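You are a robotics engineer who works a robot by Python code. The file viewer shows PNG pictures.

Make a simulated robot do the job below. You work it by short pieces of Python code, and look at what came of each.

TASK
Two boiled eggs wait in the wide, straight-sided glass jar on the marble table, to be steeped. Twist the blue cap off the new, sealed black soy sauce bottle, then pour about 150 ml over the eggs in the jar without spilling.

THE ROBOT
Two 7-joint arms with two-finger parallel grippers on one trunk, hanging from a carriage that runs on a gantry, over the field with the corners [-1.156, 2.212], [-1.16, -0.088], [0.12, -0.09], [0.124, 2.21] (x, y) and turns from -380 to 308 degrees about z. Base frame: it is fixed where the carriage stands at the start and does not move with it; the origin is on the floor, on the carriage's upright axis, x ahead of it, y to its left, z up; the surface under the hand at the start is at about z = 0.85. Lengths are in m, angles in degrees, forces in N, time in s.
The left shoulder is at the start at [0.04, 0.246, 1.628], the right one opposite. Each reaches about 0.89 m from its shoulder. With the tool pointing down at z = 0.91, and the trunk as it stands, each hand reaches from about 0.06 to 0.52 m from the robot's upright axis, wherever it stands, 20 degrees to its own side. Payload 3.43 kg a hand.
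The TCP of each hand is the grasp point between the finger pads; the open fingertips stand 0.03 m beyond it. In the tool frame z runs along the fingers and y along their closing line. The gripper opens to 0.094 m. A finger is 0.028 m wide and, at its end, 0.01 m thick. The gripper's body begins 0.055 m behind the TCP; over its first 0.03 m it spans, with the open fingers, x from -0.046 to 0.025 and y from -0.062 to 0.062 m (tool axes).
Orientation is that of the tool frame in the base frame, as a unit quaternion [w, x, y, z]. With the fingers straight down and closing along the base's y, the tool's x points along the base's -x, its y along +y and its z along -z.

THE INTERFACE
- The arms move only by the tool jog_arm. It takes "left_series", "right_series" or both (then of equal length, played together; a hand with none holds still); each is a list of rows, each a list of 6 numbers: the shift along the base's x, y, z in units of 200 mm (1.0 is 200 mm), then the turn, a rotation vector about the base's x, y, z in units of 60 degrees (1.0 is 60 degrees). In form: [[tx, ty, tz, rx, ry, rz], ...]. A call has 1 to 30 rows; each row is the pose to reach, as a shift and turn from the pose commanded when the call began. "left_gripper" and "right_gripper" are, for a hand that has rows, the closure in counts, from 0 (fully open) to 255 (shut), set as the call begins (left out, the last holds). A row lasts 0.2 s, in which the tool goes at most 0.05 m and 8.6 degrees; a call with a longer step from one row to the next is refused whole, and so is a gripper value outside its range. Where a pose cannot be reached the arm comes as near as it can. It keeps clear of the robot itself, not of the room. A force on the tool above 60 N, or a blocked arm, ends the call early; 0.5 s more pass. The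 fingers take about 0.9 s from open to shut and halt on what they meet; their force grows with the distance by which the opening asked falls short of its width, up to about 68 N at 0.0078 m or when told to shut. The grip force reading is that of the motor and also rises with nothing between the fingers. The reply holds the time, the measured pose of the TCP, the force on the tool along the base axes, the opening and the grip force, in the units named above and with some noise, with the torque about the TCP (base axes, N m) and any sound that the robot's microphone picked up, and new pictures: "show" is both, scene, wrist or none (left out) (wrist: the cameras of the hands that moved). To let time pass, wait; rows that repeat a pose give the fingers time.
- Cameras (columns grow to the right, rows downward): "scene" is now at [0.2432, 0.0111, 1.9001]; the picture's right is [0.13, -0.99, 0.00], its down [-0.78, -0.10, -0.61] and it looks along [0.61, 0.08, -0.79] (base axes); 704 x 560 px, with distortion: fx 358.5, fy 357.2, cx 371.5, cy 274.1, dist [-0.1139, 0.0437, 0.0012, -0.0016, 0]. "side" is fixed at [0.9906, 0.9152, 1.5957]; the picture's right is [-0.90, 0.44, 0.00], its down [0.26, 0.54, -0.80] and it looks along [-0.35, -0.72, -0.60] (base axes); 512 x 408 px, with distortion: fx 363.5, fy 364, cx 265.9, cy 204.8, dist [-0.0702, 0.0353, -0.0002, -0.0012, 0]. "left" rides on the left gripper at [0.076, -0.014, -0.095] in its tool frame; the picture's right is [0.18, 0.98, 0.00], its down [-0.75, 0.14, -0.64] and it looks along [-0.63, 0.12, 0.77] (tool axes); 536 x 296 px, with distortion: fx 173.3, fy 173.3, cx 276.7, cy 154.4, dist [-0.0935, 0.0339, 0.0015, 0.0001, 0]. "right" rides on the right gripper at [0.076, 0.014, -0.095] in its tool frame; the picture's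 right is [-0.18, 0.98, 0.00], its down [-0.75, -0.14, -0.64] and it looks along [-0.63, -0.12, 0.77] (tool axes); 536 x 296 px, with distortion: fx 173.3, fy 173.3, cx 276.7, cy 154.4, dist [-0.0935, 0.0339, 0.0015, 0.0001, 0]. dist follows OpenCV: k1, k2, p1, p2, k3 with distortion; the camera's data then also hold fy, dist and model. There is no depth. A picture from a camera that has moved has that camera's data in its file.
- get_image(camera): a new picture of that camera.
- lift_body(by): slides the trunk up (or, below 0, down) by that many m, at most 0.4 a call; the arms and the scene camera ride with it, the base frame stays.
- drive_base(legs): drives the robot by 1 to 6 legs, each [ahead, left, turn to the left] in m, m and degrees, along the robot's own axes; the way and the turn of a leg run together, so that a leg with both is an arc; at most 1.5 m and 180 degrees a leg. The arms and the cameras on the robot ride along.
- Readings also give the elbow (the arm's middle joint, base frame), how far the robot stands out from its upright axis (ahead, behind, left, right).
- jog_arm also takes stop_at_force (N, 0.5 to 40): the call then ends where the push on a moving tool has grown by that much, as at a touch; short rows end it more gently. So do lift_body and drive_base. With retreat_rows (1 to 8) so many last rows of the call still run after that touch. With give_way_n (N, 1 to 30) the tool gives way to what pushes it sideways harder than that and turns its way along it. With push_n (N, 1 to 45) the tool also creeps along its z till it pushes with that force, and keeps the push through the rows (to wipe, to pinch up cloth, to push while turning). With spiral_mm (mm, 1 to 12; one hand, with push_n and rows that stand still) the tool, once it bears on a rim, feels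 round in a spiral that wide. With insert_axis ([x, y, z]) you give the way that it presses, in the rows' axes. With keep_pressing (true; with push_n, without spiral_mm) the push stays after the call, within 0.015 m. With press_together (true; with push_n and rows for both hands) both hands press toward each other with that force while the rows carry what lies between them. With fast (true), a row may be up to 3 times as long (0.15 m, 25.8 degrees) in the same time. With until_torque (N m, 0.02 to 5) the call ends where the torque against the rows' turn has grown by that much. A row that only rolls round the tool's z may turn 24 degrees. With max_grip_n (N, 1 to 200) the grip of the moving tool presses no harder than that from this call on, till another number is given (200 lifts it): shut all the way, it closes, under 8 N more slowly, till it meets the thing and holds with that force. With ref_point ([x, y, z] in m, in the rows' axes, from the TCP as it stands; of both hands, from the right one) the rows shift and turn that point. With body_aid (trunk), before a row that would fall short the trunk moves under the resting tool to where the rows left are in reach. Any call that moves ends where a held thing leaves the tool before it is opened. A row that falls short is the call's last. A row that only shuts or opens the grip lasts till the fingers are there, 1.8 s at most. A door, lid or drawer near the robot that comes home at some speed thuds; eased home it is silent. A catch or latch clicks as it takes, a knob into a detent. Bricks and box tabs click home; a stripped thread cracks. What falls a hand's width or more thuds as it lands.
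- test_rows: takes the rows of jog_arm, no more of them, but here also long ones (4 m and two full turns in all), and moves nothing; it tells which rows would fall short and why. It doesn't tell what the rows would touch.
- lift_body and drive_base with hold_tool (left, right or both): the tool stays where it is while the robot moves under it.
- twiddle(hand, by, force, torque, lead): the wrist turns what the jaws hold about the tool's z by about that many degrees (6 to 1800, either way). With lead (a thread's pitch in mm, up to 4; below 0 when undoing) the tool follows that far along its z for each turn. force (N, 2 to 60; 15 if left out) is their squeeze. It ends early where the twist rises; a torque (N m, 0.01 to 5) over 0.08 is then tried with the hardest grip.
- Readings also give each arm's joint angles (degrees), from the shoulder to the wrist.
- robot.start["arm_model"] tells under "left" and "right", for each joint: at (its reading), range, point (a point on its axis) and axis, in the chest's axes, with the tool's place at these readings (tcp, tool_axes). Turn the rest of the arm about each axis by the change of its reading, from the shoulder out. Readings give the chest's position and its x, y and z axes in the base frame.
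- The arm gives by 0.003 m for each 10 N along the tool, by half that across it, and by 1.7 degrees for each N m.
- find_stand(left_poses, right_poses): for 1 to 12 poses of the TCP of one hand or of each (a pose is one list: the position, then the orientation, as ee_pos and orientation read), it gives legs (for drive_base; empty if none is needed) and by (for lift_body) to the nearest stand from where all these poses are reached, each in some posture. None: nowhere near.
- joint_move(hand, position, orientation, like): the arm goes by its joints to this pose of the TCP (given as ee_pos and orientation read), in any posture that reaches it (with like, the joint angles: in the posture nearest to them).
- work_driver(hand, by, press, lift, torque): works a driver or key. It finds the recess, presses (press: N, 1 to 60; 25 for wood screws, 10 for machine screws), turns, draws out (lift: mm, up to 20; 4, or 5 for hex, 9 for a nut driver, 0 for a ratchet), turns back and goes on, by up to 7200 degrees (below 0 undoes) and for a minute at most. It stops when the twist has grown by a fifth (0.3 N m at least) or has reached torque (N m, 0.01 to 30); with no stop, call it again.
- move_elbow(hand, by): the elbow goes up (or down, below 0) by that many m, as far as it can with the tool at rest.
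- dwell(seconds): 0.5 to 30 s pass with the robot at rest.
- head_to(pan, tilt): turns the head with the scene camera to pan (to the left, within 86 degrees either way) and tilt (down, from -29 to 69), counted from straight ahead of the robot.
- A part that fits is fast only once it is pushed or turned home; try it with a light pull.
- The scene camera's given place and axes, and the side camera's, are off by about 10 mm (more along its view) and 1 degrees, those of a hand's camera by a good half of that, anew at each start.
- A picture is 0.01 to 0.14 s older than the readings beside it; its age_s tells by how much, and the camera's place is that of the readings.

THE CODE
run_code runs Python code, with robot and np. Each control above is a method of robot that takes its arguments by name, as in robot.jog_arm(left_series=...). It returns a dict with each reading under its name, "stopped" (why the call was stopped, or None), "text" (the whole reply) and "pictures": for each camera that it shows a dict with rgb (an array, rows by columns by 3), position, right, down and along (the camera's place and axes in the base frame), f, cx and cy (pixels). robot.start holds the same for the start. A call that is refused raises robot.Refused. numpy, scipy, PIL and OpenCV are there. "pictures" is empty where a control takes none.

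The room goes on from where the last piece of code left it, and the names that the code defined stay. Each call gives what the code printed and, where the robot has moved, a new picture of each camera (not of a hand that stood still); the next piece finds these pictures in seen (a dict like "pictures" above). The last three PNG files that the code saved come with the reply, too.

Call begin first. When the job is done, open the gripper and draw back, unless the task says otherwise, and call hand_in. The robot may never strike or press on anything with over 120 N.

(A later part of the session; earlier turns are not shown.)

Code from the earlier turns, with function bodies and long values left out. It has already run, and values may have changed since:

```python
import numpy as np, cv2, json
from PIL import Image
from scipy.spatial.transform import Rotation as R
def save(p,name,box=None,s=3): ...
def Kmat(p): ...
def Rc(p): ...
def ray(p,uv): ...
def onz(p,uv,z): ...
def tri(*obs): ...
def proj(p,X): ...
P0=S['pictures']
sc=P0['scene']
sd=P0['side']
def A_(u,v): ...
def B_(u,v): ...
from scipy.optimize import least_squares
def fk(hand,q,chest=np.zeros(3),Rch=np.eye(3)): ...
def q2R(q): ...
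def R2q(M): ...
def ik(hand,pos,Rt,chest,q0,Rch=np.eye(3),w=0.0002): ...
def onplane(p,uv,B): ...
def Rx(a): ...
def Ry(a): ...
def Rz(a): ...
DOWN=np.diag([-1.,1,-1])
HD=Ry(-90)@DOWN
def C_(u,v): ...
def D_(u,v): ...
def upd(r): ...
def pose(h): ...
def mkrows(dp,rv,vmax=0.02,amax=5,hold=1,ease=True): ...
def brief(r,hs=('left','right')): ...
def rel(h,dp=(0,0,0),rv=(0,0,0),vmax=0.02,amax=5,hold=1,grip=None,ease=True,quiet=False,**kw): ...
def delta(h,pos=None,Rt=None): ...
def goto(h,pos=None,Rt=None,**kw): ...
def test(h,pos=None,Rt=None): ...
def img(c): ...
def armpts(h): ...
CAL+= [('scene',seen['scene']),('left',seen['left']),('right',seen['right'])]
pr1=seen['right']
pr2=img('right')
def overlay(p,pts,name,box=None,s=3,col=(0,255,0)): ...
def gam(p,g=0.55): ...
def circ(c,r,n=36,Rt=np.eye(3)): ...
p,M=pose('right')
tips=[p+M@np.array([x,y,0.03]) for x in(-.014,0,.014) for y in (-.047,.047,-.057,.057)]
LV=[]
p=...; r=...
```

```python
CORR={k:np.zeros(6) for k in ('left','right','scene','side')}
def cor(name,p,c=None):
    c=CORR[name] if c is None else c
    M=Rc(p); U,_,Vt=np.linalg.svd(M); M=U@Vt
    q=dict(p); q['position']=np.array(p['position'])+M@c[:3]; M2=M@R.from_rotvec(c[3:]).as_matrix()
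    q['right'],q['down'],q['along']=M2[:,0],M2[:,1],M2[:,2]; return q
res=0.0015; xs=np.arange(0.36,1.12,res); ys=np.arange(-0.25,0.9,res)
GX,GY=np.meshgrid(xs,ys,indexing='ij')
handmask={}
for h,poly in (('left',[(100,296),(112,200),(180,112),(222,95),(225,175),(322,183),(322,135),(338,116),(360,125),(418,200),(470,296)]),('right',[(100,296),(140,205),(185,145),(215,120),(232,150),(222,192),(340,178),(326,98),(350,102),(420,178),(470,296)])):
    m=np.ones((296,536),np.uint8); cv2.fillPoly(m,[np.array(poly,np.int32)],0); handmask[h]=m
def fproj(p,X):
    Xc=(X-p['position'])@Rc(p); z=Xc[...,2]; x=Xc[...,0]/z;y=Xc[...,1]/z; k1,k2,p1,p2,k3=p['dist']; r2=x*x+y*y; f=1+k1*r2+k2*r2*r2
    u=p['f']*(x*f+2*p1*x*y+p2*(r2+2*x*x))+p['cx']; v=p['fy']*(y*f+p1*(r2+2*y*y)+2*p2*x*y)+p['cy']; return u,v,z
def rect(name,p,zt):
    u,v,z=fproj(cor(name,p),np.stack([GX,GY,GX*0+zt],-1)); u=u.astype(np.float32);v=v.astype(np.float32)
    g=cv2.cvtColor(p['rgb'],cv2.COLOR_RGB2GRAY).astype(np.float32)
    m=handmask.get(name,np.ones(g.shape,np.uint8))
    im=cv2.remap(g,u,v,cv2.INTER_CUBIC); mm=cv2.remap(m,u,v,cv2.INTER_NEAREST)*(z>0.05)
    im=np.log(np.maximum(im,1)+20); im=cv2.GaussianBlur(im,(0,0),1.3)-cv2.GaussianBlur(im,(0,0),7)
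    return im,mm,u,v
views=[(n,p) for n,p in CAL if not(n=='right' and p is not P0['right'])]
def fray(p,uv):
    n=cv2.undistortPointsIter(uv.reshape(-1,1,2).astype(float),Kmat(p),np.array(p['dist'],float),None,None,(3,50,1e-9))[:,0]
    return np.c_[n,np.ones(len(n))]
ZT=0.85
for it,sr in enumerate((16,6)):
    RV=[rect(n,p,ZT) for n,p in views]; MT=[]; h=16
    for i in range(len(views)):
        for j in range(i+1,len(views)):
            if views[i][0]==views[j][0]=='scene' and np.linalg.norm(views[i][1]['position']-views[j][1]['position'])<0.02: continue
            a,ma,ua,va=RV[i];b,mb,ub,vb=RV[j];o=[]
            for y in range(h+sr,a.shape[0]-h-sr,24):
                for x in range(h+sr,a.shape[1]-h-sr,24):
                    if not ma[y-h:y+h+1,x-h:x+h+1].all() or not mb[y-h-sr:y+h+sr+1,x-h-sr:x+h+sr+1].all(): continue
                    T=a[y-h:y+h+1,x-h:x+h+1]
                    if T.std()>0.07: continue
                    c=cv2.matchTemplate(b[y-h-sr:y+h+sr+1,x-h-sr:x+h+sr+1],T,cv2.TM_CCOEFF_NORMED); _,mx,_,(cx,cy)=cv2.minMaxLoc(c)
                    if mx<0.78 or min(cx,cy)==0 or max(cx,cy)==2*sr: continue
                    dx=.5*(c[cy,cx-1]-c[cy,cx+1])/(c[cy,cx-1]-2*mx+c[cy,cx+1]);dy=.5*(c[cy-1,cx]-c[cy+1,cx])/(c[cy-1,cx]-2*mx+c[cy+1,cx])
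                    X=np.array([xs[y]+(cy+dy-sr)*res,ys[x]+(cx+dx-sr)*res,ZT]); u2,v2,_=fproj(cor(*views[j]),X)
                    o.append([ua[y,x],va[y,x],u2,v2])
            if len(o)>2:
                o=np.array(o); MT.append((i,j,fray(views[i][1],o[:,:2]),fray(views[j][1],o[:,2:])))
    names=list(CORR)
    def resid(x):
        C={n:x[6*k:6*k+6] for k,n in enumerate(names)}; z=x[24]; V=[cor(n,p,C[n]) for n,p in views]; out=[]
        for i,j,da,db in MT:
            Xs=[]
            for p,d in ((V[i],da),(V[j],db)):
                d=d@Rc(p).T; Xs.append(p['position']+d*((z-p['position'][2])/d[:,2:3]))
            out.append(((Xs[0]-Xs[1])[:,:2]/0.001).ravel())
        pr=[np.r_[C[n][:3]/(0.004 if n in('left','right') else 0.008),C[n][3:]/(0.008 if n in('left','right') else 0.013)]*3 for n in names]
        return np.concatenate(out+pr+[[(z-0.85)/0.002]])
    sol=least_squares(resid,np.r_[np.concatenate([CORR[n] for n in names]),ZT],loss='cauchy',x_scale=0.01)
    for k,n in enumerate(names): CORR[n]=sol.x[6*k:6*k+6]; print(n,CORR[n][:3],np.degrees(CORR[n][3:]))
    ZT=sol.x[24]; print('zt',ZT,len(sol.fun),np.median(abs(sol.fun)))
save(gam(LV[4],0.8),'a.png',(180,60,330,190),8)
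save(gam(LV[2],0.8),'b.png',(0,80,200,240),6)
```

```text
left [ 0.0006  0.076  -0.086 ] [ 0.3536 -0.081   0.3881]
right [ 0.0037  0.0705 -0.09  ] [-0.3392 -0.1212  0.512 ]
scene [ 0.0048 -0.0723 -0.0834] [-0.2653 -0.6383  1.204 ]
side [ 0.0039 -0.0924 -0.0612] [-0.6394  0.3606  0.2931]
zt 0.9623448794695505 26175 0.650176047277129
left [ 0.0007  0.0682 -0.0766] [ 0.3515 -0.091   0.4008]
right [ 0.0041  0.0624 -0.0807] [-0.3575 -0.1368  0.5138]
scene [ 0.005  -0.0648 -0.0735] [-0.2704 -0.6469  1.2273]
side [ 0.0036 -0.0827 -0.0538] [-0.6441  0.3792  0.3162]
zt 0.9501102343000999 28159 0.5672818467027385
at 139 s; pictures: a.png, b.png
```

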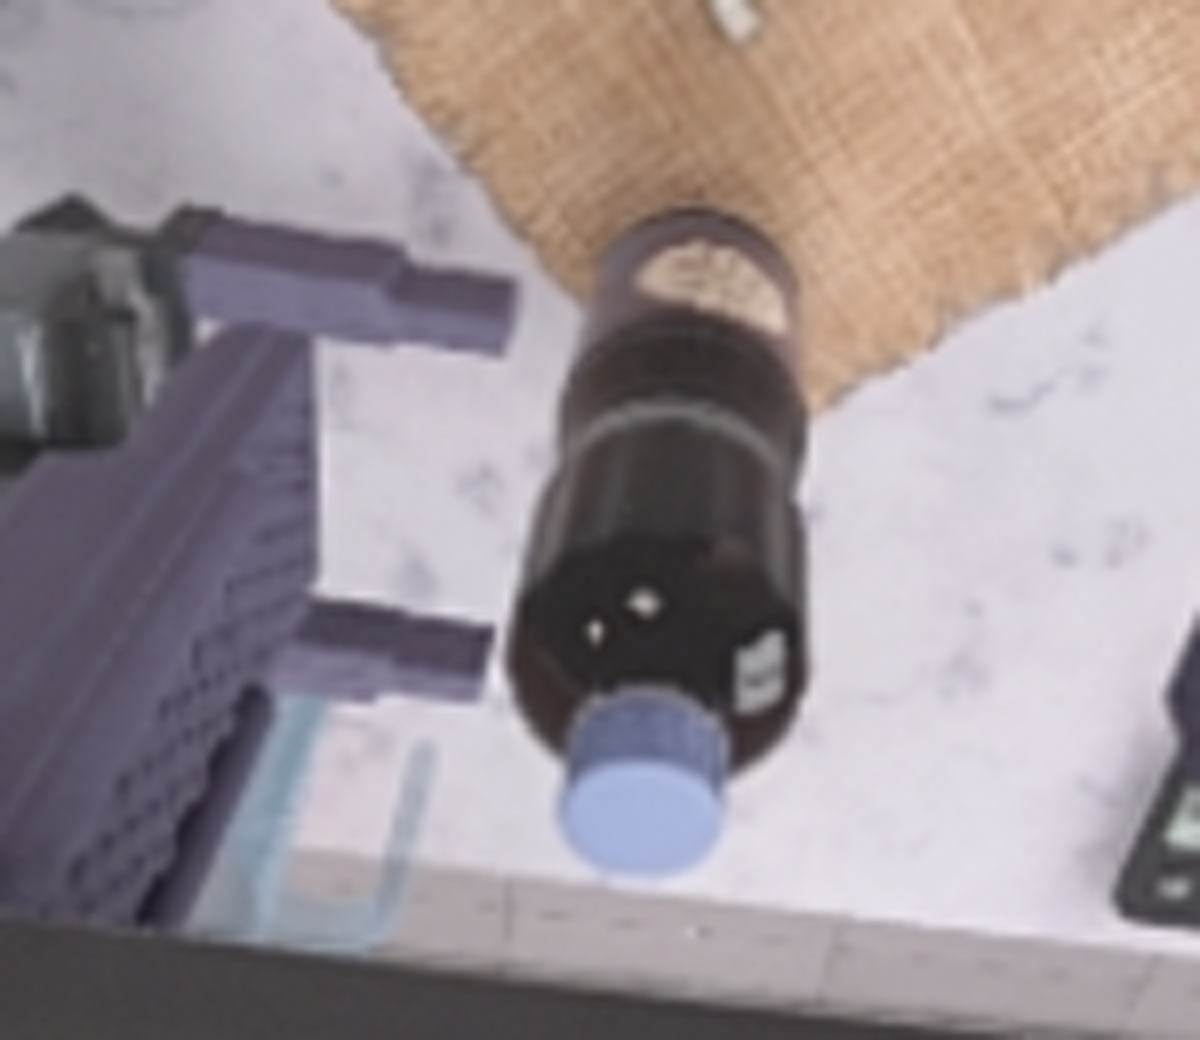

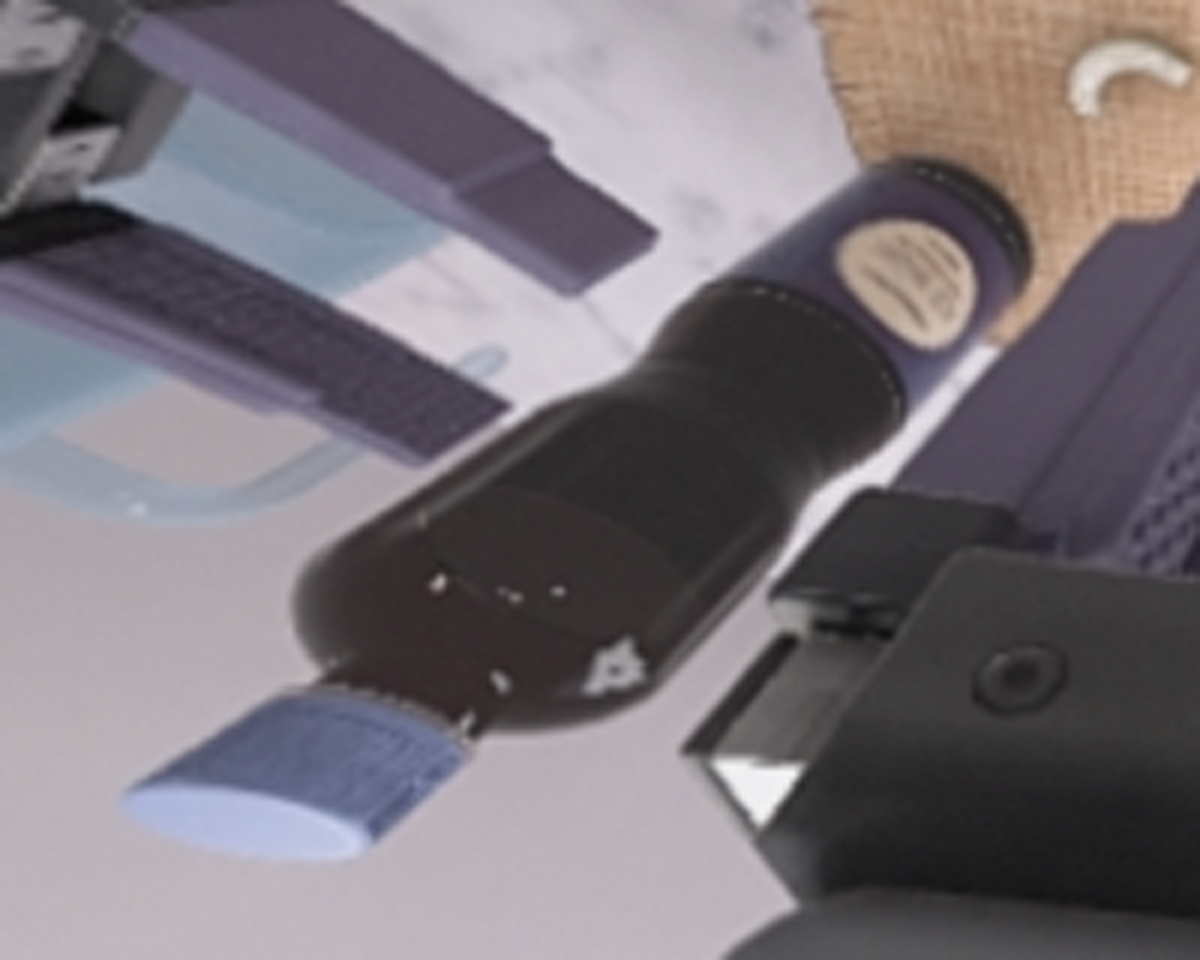

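```python
npri=25
def resid2(x):
    r_=resid(x); d=r_[:-npri]; return np.r_[np.sign(d)*np.sqrt(np.log1p(d*d))*0.5,r_[-npri:]]
sol=least_squares(resid2,np.r_[np.zeros(24),0.85],x_scale=0.01)
for k,n in enumerate(names): CORR[n]=sol.x[6*k:6*k+6]; print(n,CORR[n][:3],np.degrees(CORR[n][3:]))
ZT=sol.x[24]; print('zt',ZT,np.median(abs(resid(sol.x))))
def Z_(box,s): return lambda u,v:(box[0]+(u+.5)/s-.5,box[1]+(v+.5)/s-.5)
sdc=cor('side',sd); scc=cor('scene',sc)
obs=[(sdc,A_(667,115)),(scc,B_(1004,630)),(cor('left',P0['left']),D_(229,553)),(cor('left',LV[4]),Z_((180,60),8)(640,817)),(cor('left',LV[2]),Z_((0,80),6)(247,822))]
print(tri(*obs))
save(gam(LV[0],0.9),'a.png',(225,110,315,185),12)
save(gam(LV[2],0.9),'b.png',(345,65,450,150),12)
save(sd,'c.png',(170,305,260,405),10)
```

```text
left [0.0006 0.0036 0.0009] [ 0.346  -0.0828  0.3771]
right [ 0.0032 -0.0012 -0.0025] [-0.2729 -0.0705  0.502 ]
scene [ 0.0052 -0.0034  0.0064] [-0.2631 -0.6456  1.2131]
side [ 0.0033 -0.0021  0.0068] [-0.6335  0.3729  0.306 ]
zt 0.8491925463320339 0.5800448532602143
(array([0.6497, 0.0507, 1.1165]), [0.0005, 0.0016, 0.0026, 0.0007, 0.0013])
at 139 s; pictures: a.png, b.png, c.png
```

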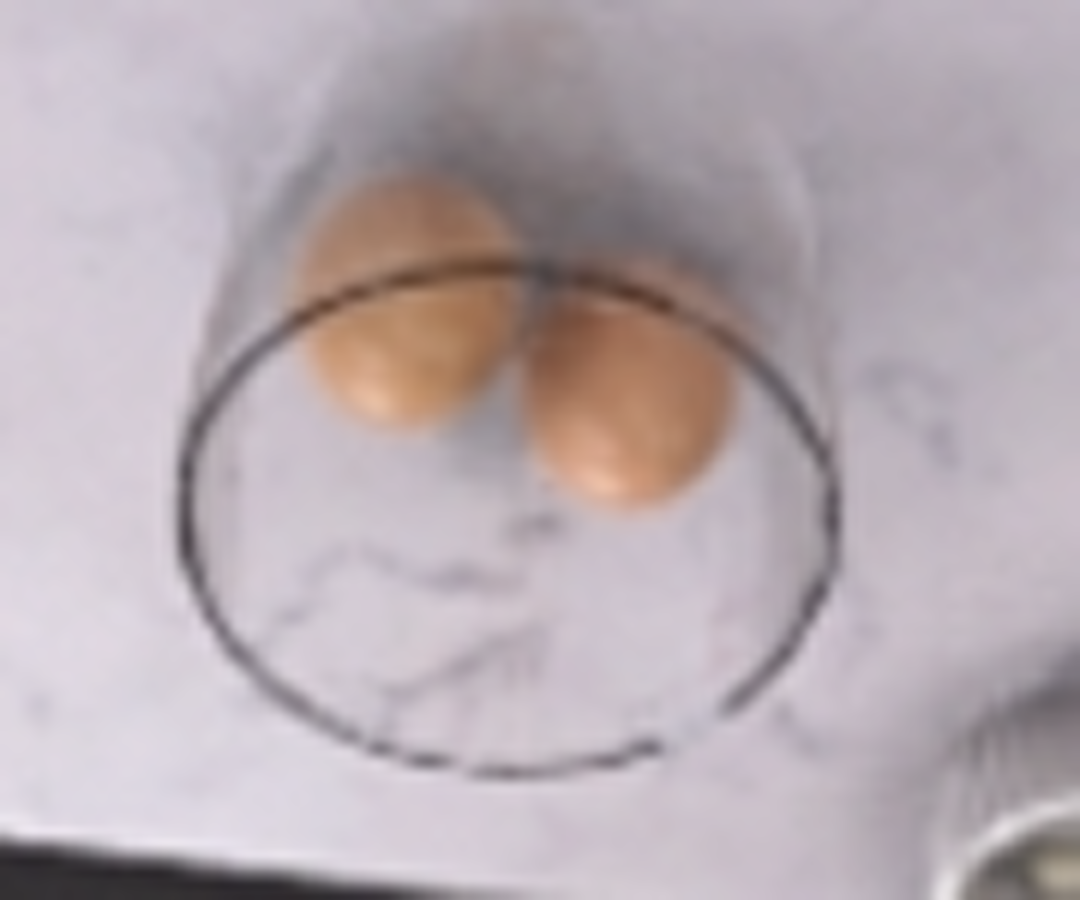

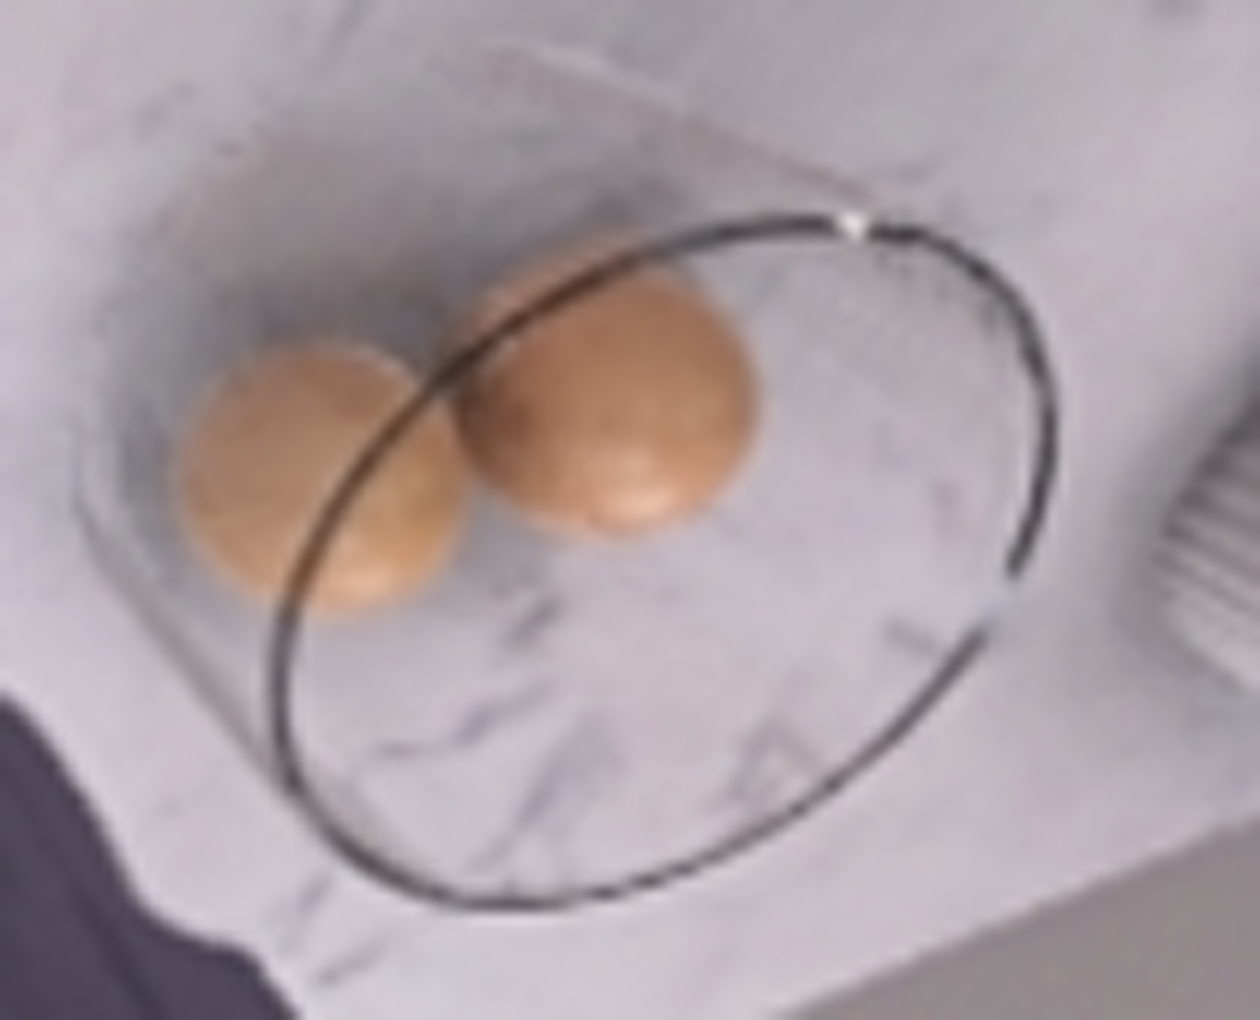

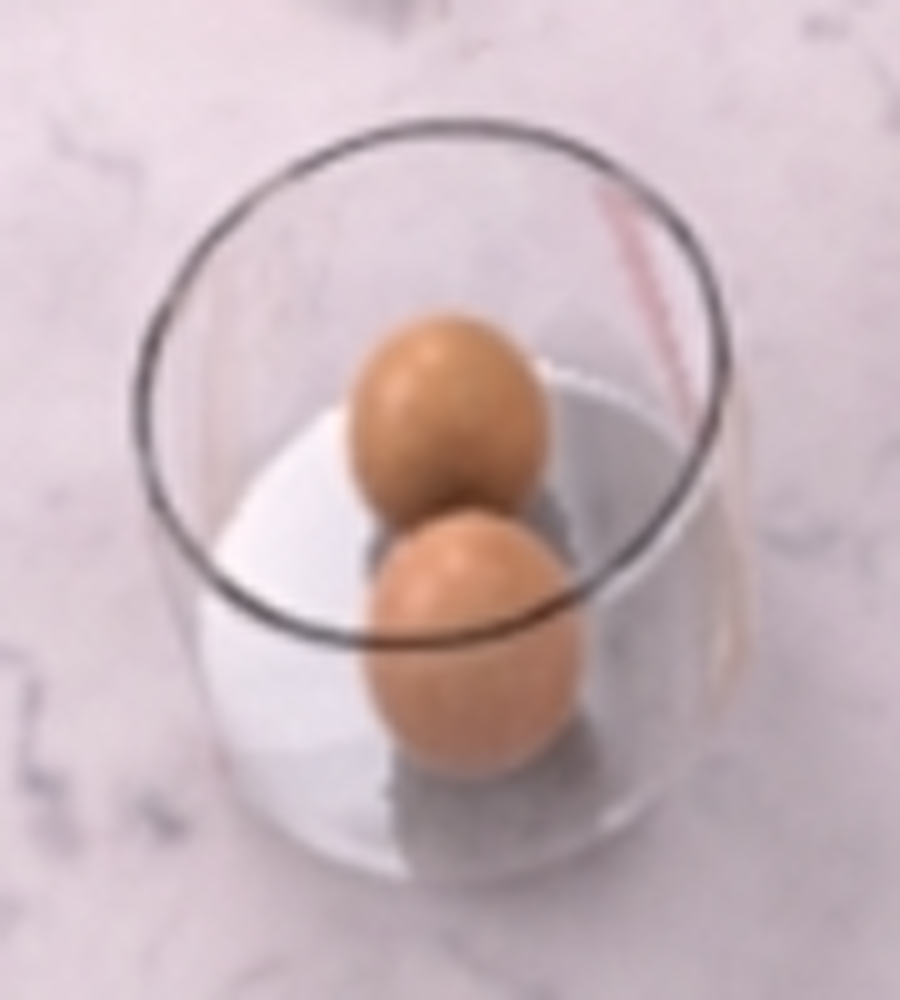

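```python
def fitcirc(obs,x0):
    def f(x):
        return np.array([np.linalg.norm(onz(p,uv,x[2])[:2]-x[:2])-x[3] for p,uvs in obs for uv in uvs])
    s=least_squares(f,x0,x_scale=0.01); return s.x,s.fun.std()
za=Z_((225,110),12);zb=Z_((345,65),12);zc=Z_((170,305),10)
o=[(cor('left',LV[0]),[za(*u) for u in [(185,510),(240,375),(490,265),(720,340),(833,515),(735,710),(520,772),(280,700)]]),
(cor('left',LV[2]),[zb(*u) for u in [(280,700),(340,500),(560,295),(800,222),(980,268),(1047,430),(960,660),(740,840),(510,905),(330,845)]]),
(sdc,[zc(*u) for u in [(142,400),(230,220),(455,125),(660,210),(723,360),(640,555),(410,643),(220,580)]])]
JAR,e=fitcirc(o,[0.9,0.5,0.94,0.06]);print('jar',JAR,e)
print('egg1',tri((cor('left',LV[0]),za(408,305)),(cor('left',LV[2]),zb(322,478)),(sdc,zc(450,425))))
print('egg2',tri((cor('left',LV[0]),za(630,385)),(cor('left',LV[2]),zb(610,385)),(sdc,zc(475,645))))
B=np.array([0.650,0.0505])
def sil(p,uv,B):
    o,d=ray(p,uv); t=((B-o[:2])@d[:2])/(d[:2]@d[:2]); X=o+t*d; return round(X[2],4),round(float(np.cross(np.r_[d[:2],0]/np.linalg.norm(d[:2]),np.r_[X[:2]-B,0])[2]),4)
zr=Z_((140,0),5); prc=cor('right',pr2); prc1=cor('right',pr1)
print('L',[sil(prc,zr(*u),B) for u in [(368,0),(440,215),(500,400),(545,475),(578,550),(585,620),(610,730),(645,835)]])
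print('R',[sil(prc,zr(*u),B) for u in [(860,0),(868,200),(873,320),(860,420),(855,500),(885,600),(892,700),(893,780)]])
print('L1',[sil(prc1,zr(*u),B) for u in [(408,0),(415,100),(480,300),(525,435),(570,482),(645,512),(645,545),(660,615)]])
print('R1',[sil(prc1,zr(*u),B) for u in [(850,0),(860,150),(870,330),(862,400),(820,450),(780,480),(795,515),(800,595)]])
```

```text
jar [0.9021 0.5085 0.9441 0.0571] 0.0007860915547691938
egg1 (array([0.8953, 0.4849, 0.883 ]), [0.0008, 0.0007, 0.0004])
egg2 (array([0.9075, 0.5327, 0.8818]), [0.0019, 0.0019, 0.0006])
L [(np.float64(0.8991), -0.0342), (np.float64(0.9269), -0.0337), (np.float64(0.9573), -0.0334), (np.float64(0.9731), -0.0295), (np.float64(0.9899), -0.0274), (np.float64(1.0055), -0.0302), (np.float64(1.0347), -0.0321), (np.float64(1.0699), -0.0316)]
R [(np.float64(0.9127), 0.0368), (np.float64(0.9385), 0.0362), (np.float64(0.9572), 0.0357), (np.float64(0.9748), 0.0321), (np.float64(0.9909), 0.03), (np.float64(1.0138), 0.0347), (np.float64(1.0405), 0.035), (np.float64(1.0655), 0.0343)]
L1 [(np.float64(1.0039), -0.0302), (np.float64(1.0154), -0.0335), (np.float64(1.0445), -0.0329), (np.float64(1.0686), -0.0322), (np.float64(1.0799), -0.0265), (np.float64(1.0903), -0.0136), (np.float64(1.0973), -0.0151), (np.float64(1.1141), -0.0155)]
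R1 [(np.float64(1.0162), 0.0341), (np.float64(1.0352), 0.0342), (np.float64(1.0628), 0.0338), (np.float64(1.0751), 0.0315), (np.float64(1.084), 0.0229), (np.float64(1.0892), 0.0144), (np.float64(1.0971), 0.0165), (np.float64(1.1158), 0.0155)]
at 139 s; pictures: none, as the robot has not moved
```

```python
goto('right',(0.58,0.0512,0.9905),HD,quiet=True)
r=goto('right',(0.651,0.0512,0.9905),HD,vmax=0.01,stop_at_force=4,hold=2)
pr3=img('right');pl3=img('left')
save(gam(pr3),'a.png',(120,0,440,220),4)
save(gam(pl3,0.8),'b.png',(180,60,330,190),7)
```

```text
right [0.6503, 0.0508, 0.9901] [0.708, -0.002, 0.706, 0.002] F [0.0, -0.26, -0.12] M [0.02, 0.02, 0.02] op 0.0941 0.0 q [2.6, -6.7, -35.9, 66.8, 37.6, 16.2, 7.2] elb [0.1815, -0.1096, 1.1231]
  >> right joints allow a turn about the tool's z of: [20.0, -240.0]
at 144 s; pictures: scene, right, side, a.png, b.png
```

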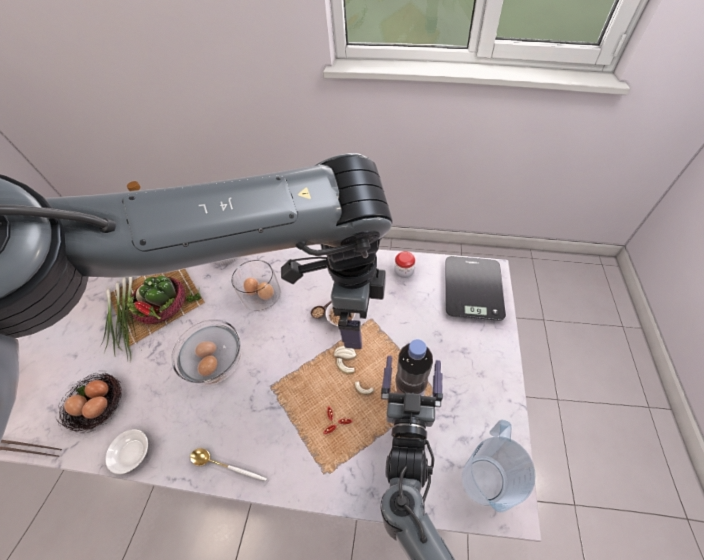

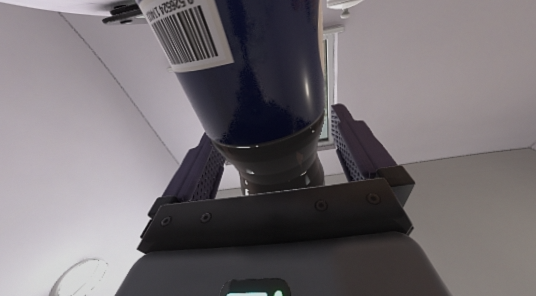

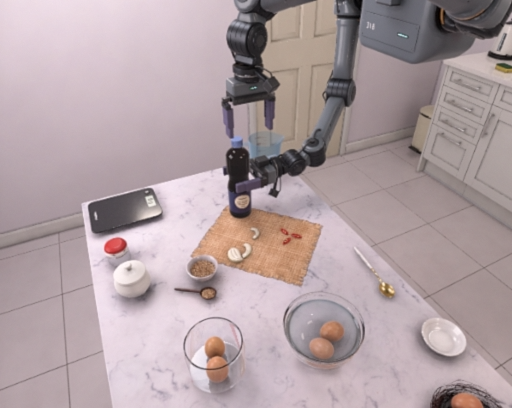

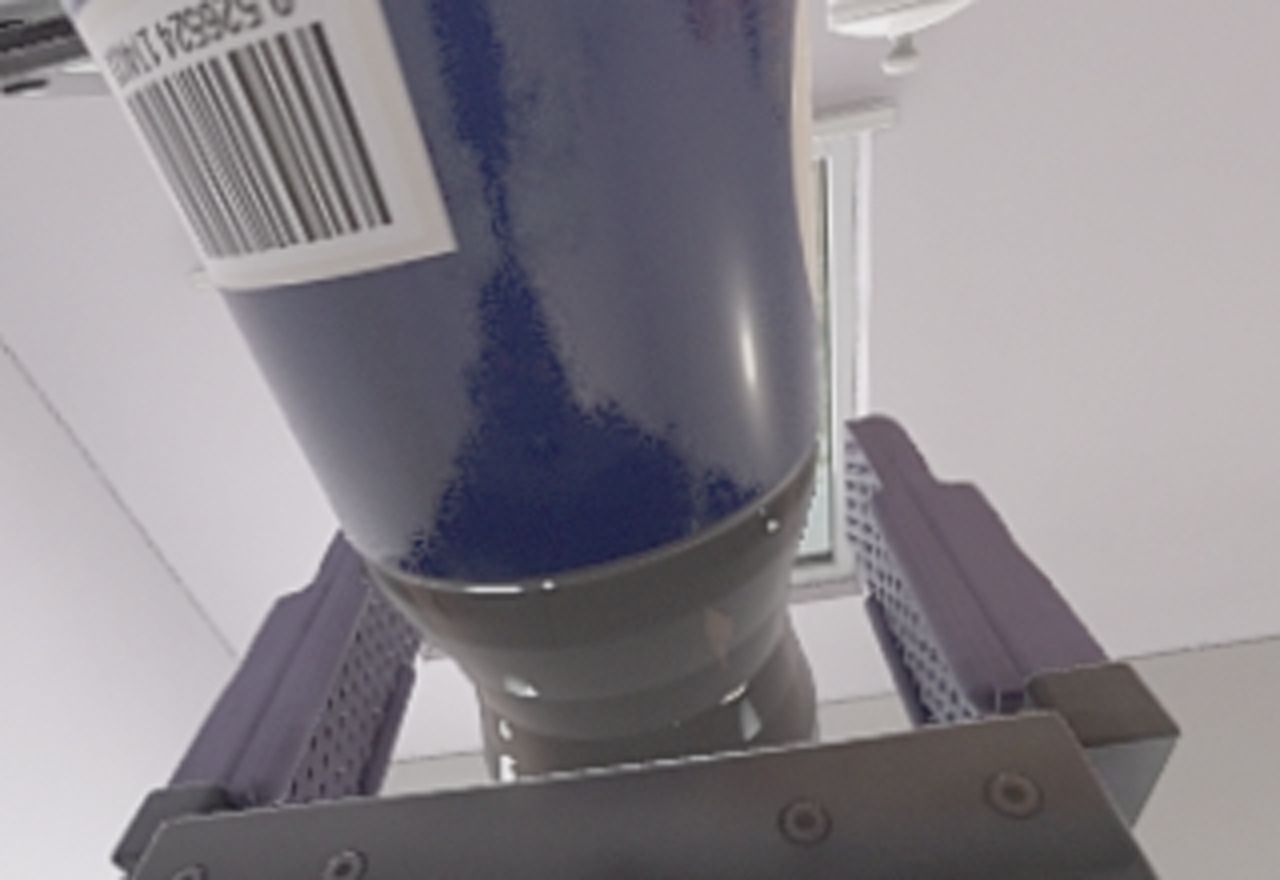

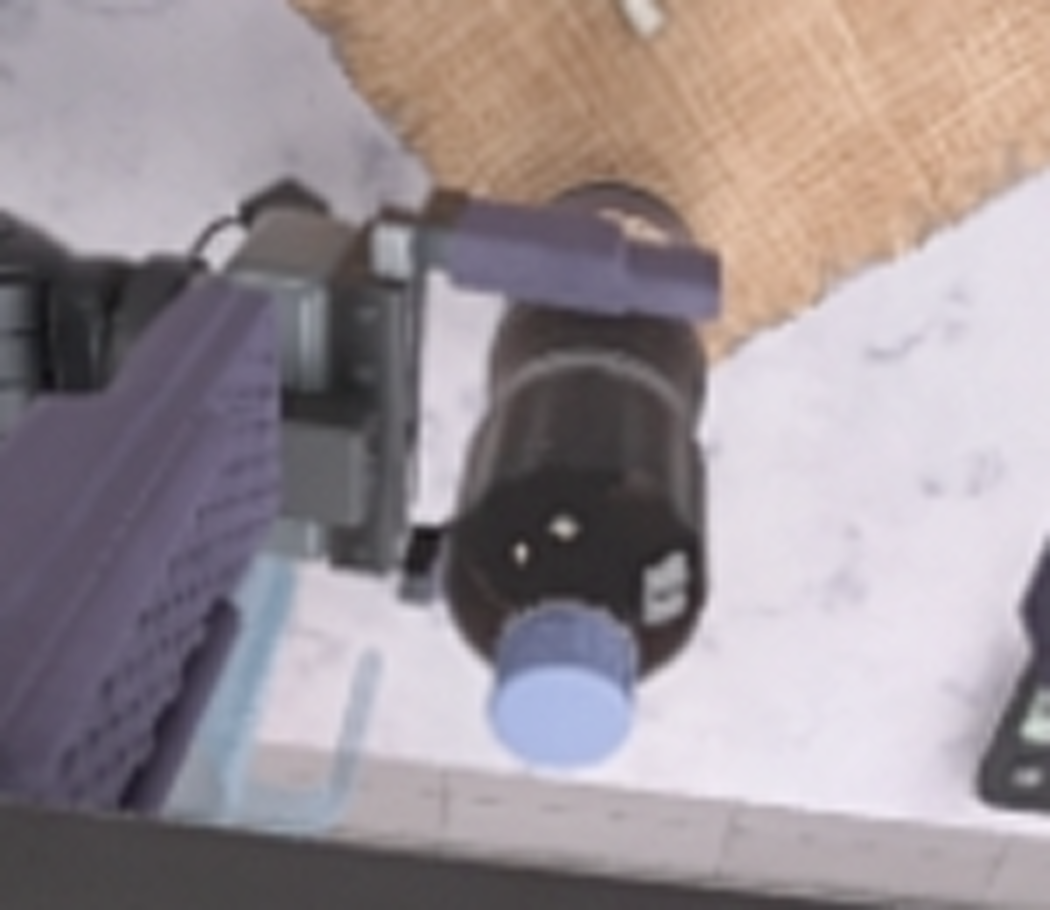

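```python
r=rel('right',grip=255,max_grip_n=7,hold=12)
r=rel('right',grip=255,max_grip_n=40,hold=12)
pl4=img('left');pr4=img('right')
save(gam(pr4),'a.png',(120,0,440,220),4)
save(gam(pl4,0.8),'b.png',(180,60,330,190),7)
```

```text
right [0.6506, 0.0503, 0.9901] [0.708, -0.001, 0.706, 0.001] F [-0.09, 0.03, 0.16] M [-0.01, 0.02, -0.01] op 0.0684 9.1 q [2.6, -6.7, -35.9, 67.0, 37.6, 16.1, 7.1] elb [0.1815, -0.1096, 1.1231]
  >> right joints allow a turn about the tool's z of: [20.0, -240.0]
right [0.6506, 0.0502, 0.9901] [0.708, -0.001, 0.706, 0.001] F [0.11, -0.22, 0.14] M [-0.02, -0.01, 0.01] op 0.0661 37.8 q [2.6, -6.7, -35.9, 67.0, 37.6, 16.1, 7.1] elb [0.1815, -0.1096, 1.1231]
  >> right joints allow a turn about the tool's z of: [20.0, -240.0]
at 152 s; pictures: scene, right, side, a.png, b.png
```

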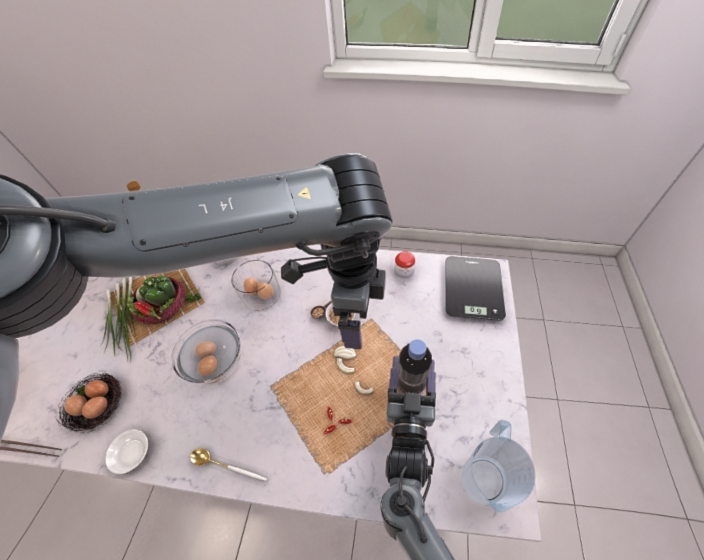

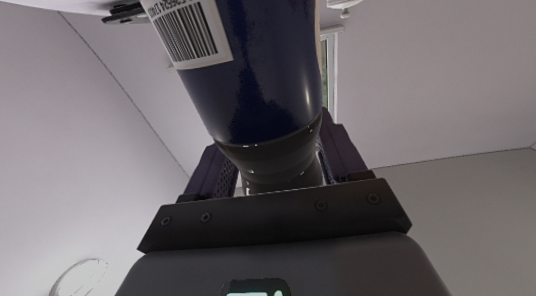

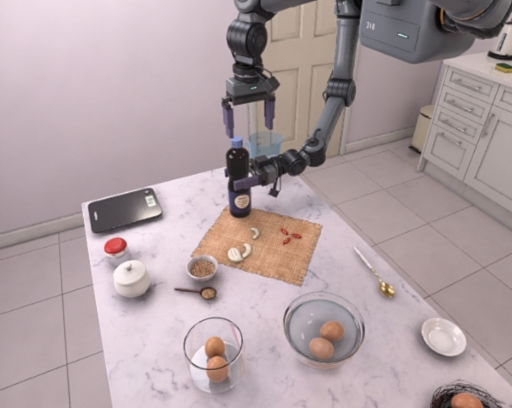

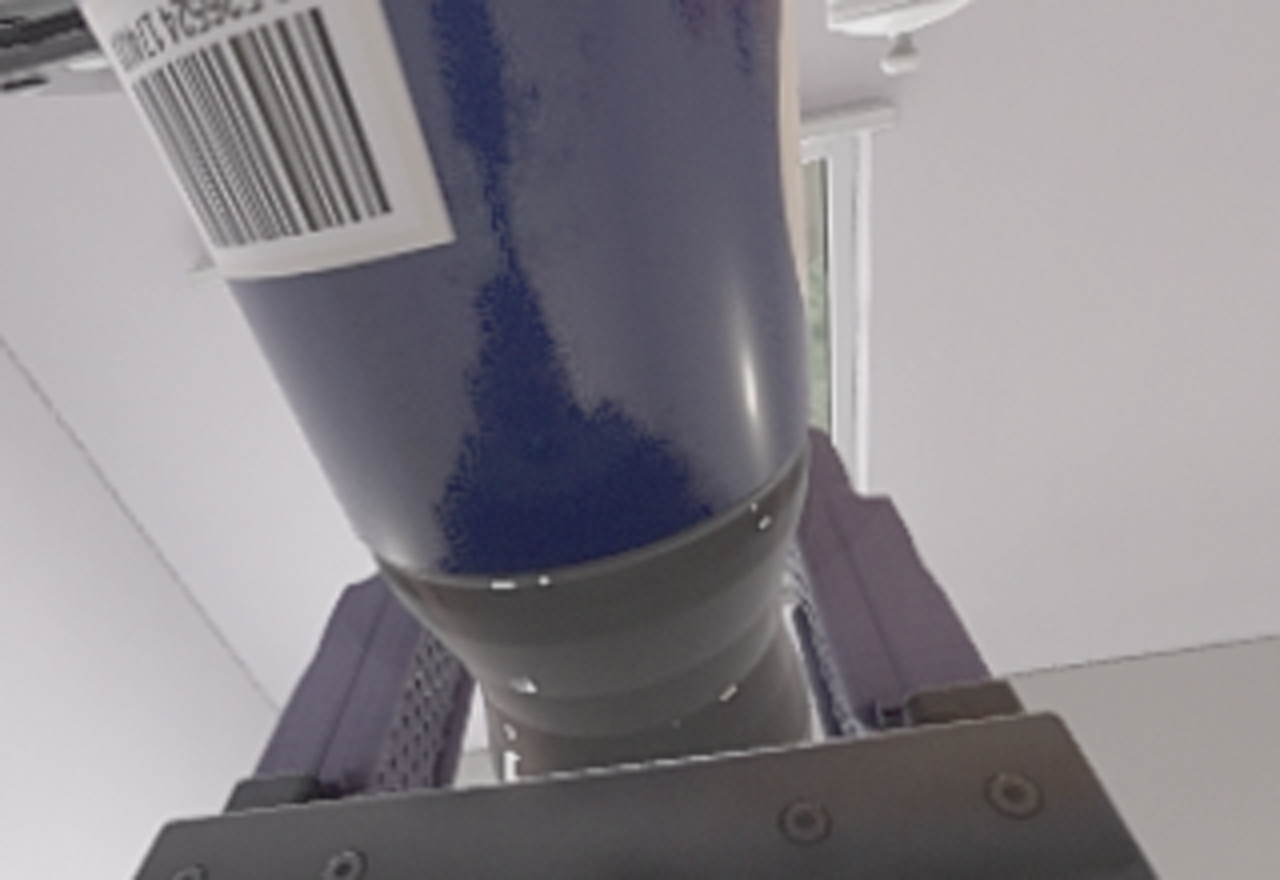

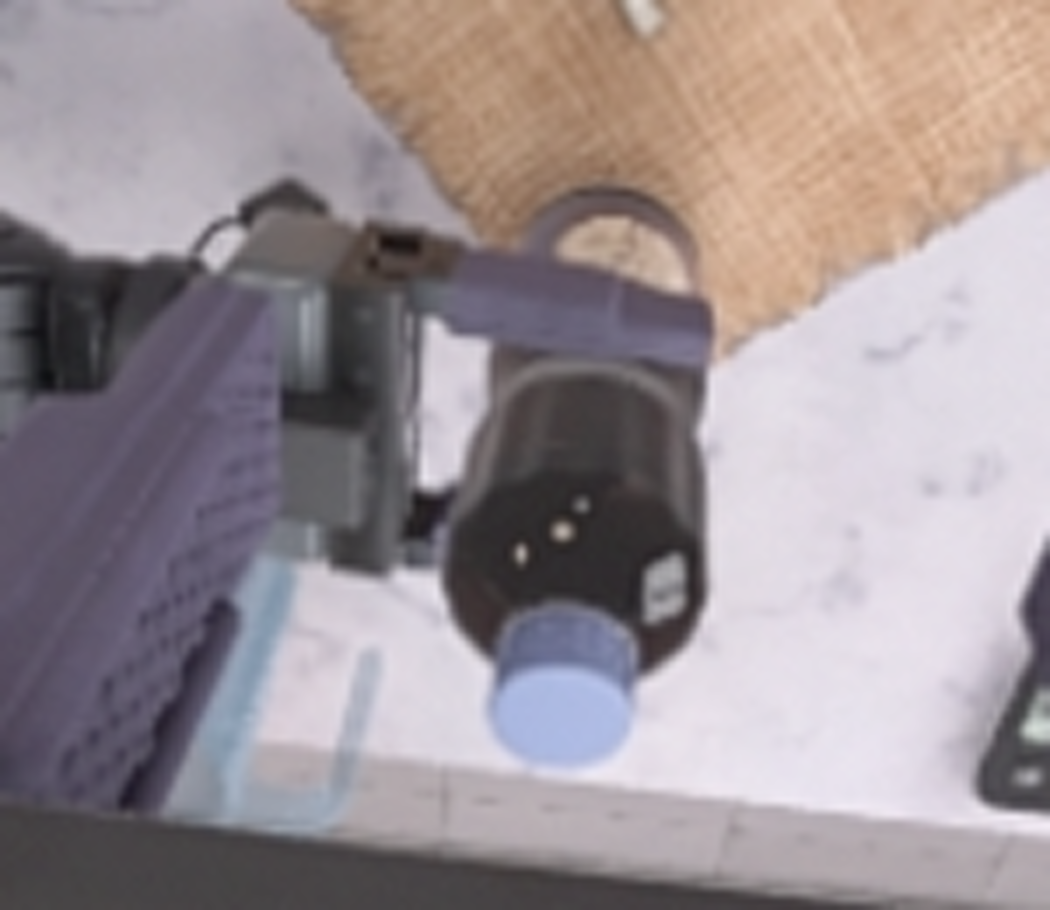

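```python
test('left',(0.650,0.0505,1.18),Rz(-90)@DOWN)
r=goto('left',(0.650,0.0505,1.18),Rz(-90)@DOWN,vmax=0.015,hold=2)
r=goto('left',(0.650,0.0505,1.165),Rz(-90)@DOWN,vmax=0.01,hold=2)
p=img('left');pc=cor('left',p)
overlay(gam(pc,0.8),np.r_[circ((0.650,0.0505,1.1165),0.016),circ((0.650,0.0505,1.097),0.016)],'a.png',(190,20,360,170),7)
```

```text
every row is in reach
left [0.6504, 0.0494, 1.1825] [0.001, 0.708, 0.706, -0.001] F [-0.15, -0.05, 0.11] M [0.02, 0.02, -0.02] op 0.0941 0.0 q [104.3, -5.4, -119.1, 65.5, -67.4, 25.3, 72.1] elb [0.4649, 0.2662, 1.5252]
  >> left joints allow a turn about the tool's z of: [270.0, -110.0]
left [0.6499, 0.0499, 1.1642] [0.0, 0.707, 0.707, -0.001] F [0.02, 0.07, -0.68] M [0.01, -0.01, 0.02] op 0.0941 0.2 q [102.4, -5.7, -119.6, 64.7, -66.6, 24.1, 72.4] elb [0.4708, 0.2663, 1.5148]
  >> left joints allow a turn about the tool's z of: [270.0, -110.0]
at 156 s; pictures: scene, left, side, a.png
```

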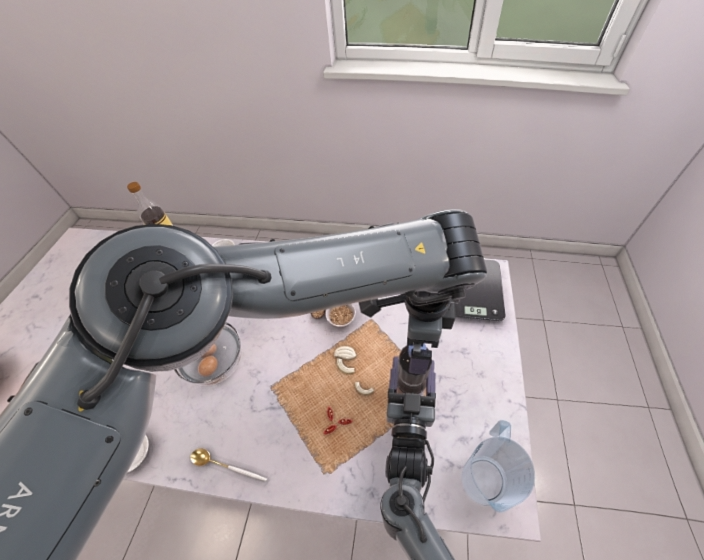

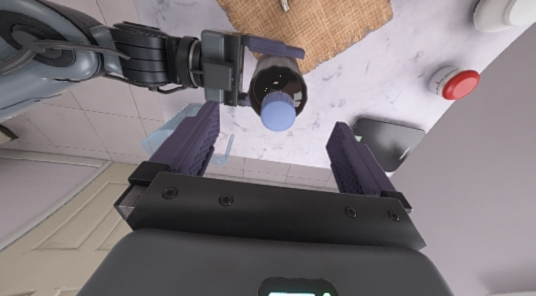

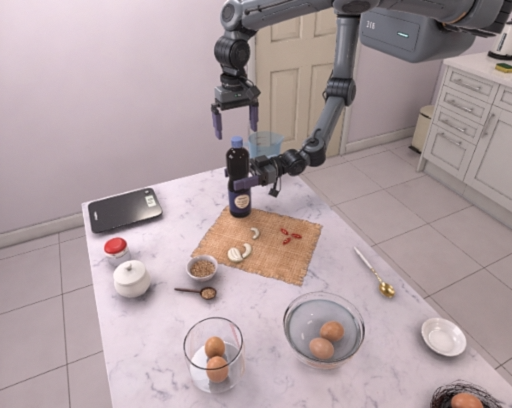

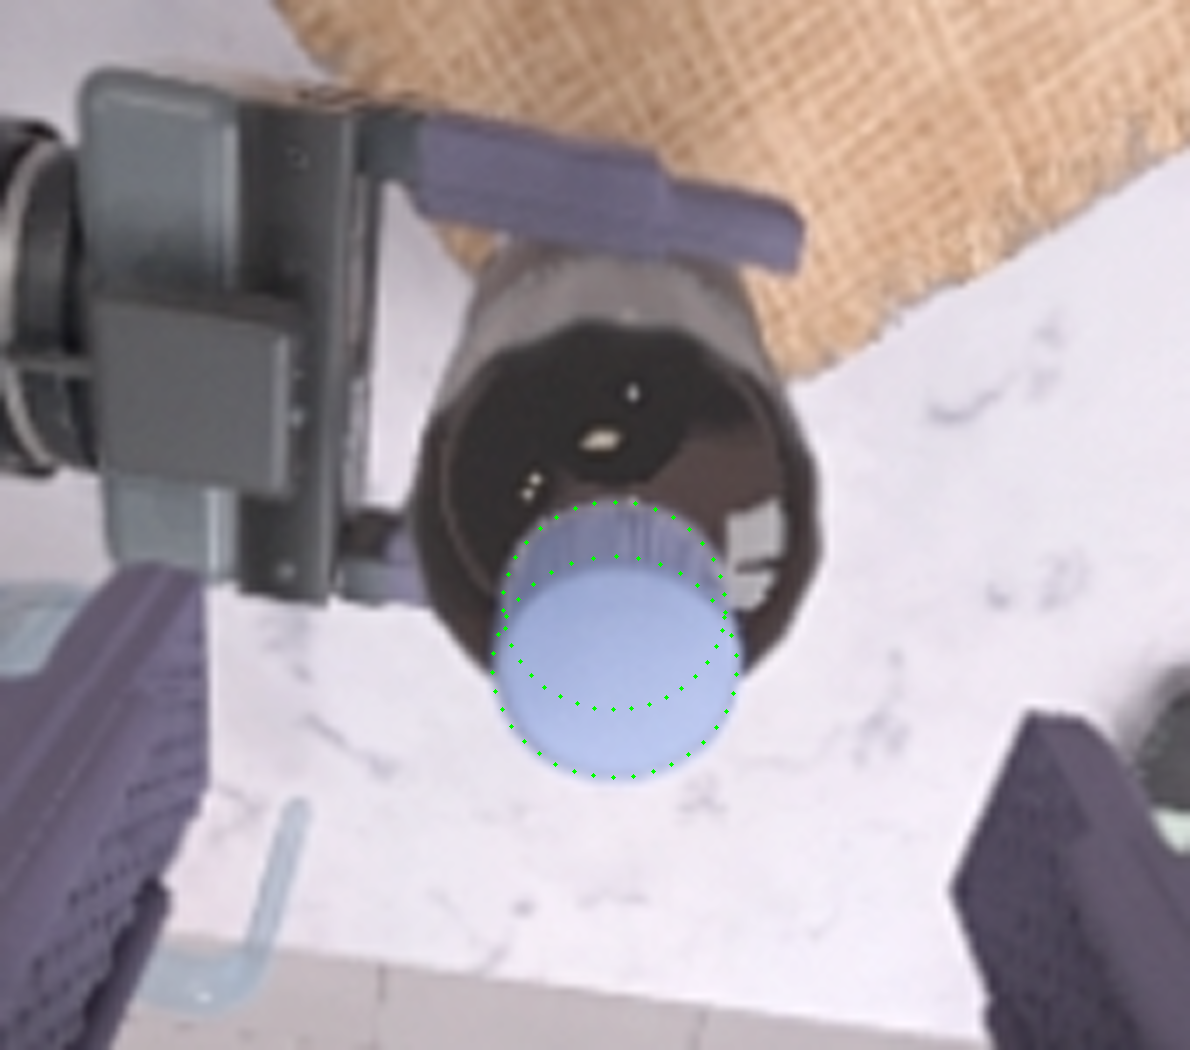

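```python
r=rel('left',rv=(0,0,-90),amax=8,quiet=True)
r=rel('left',rv=(0,0,-90),amax=8,quiet=True)
r=goto('left',(0.6503,0.0503,1.16),Rz(-270)@DOWN,vmax=0.01,hold=2,grip=100)
p=img('left');pc=cor('left',p)
overlay(gam(pc,0.8),np.r_[circ((0.650,0.0505,1.1165),0.016),circ((0.650,0.0505,1.097),0.016)],'a.png',(190,20,360,170),6)
r=goto('left',(0.6503,0.0503,1.129),Rz(-270)@DOWN,vmax=0.005,hold=2,stop_at_force=3)
p=img('left');pc=cor('left',p)
overlay(gam(pc,0.8),np.r_[circ((0.650,0.0505,1.1165),0.016),circ((0.650,0.0505,1.097),0.016)],'b.png',(190,40,360,190),6)
save(img('side'),'c.png',(190,90,290,190),9)
```

```text
left [0.6476, 0.051, 1.16] [0.0, 0.708, -0.706, 0.001] F [0.1, 0.19, -0.51] M [0.02, -0.03, 0.0] op 0.057 0.0 q [107.0, -7.3, -128.4, 69.0, -56.6, 29.5, -100.3] elb [0.4625, 0.2584, 1.5395]
  >> left joints allow a turn about the tool's z of: [90.0, -290.0]
left [0.6501, 0.0508, 1.1273] [0.002, -0.705, 0.709, -0.001] F [-0.16, -0.15, -0.38] M [-0.02, 0.0, 0.01] op 0.057 0.0 q [102.2, -7.8, -127.7, 65.5, -57.7, 26.4, -103.2] elb [0.4698, 0.2552, 1.5071]
  >> left joints allow a turn about the tool's z of: [80.0, -290.0]
at 166 s; pictures: scene, left, side, a.png, b.png, c.png
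```

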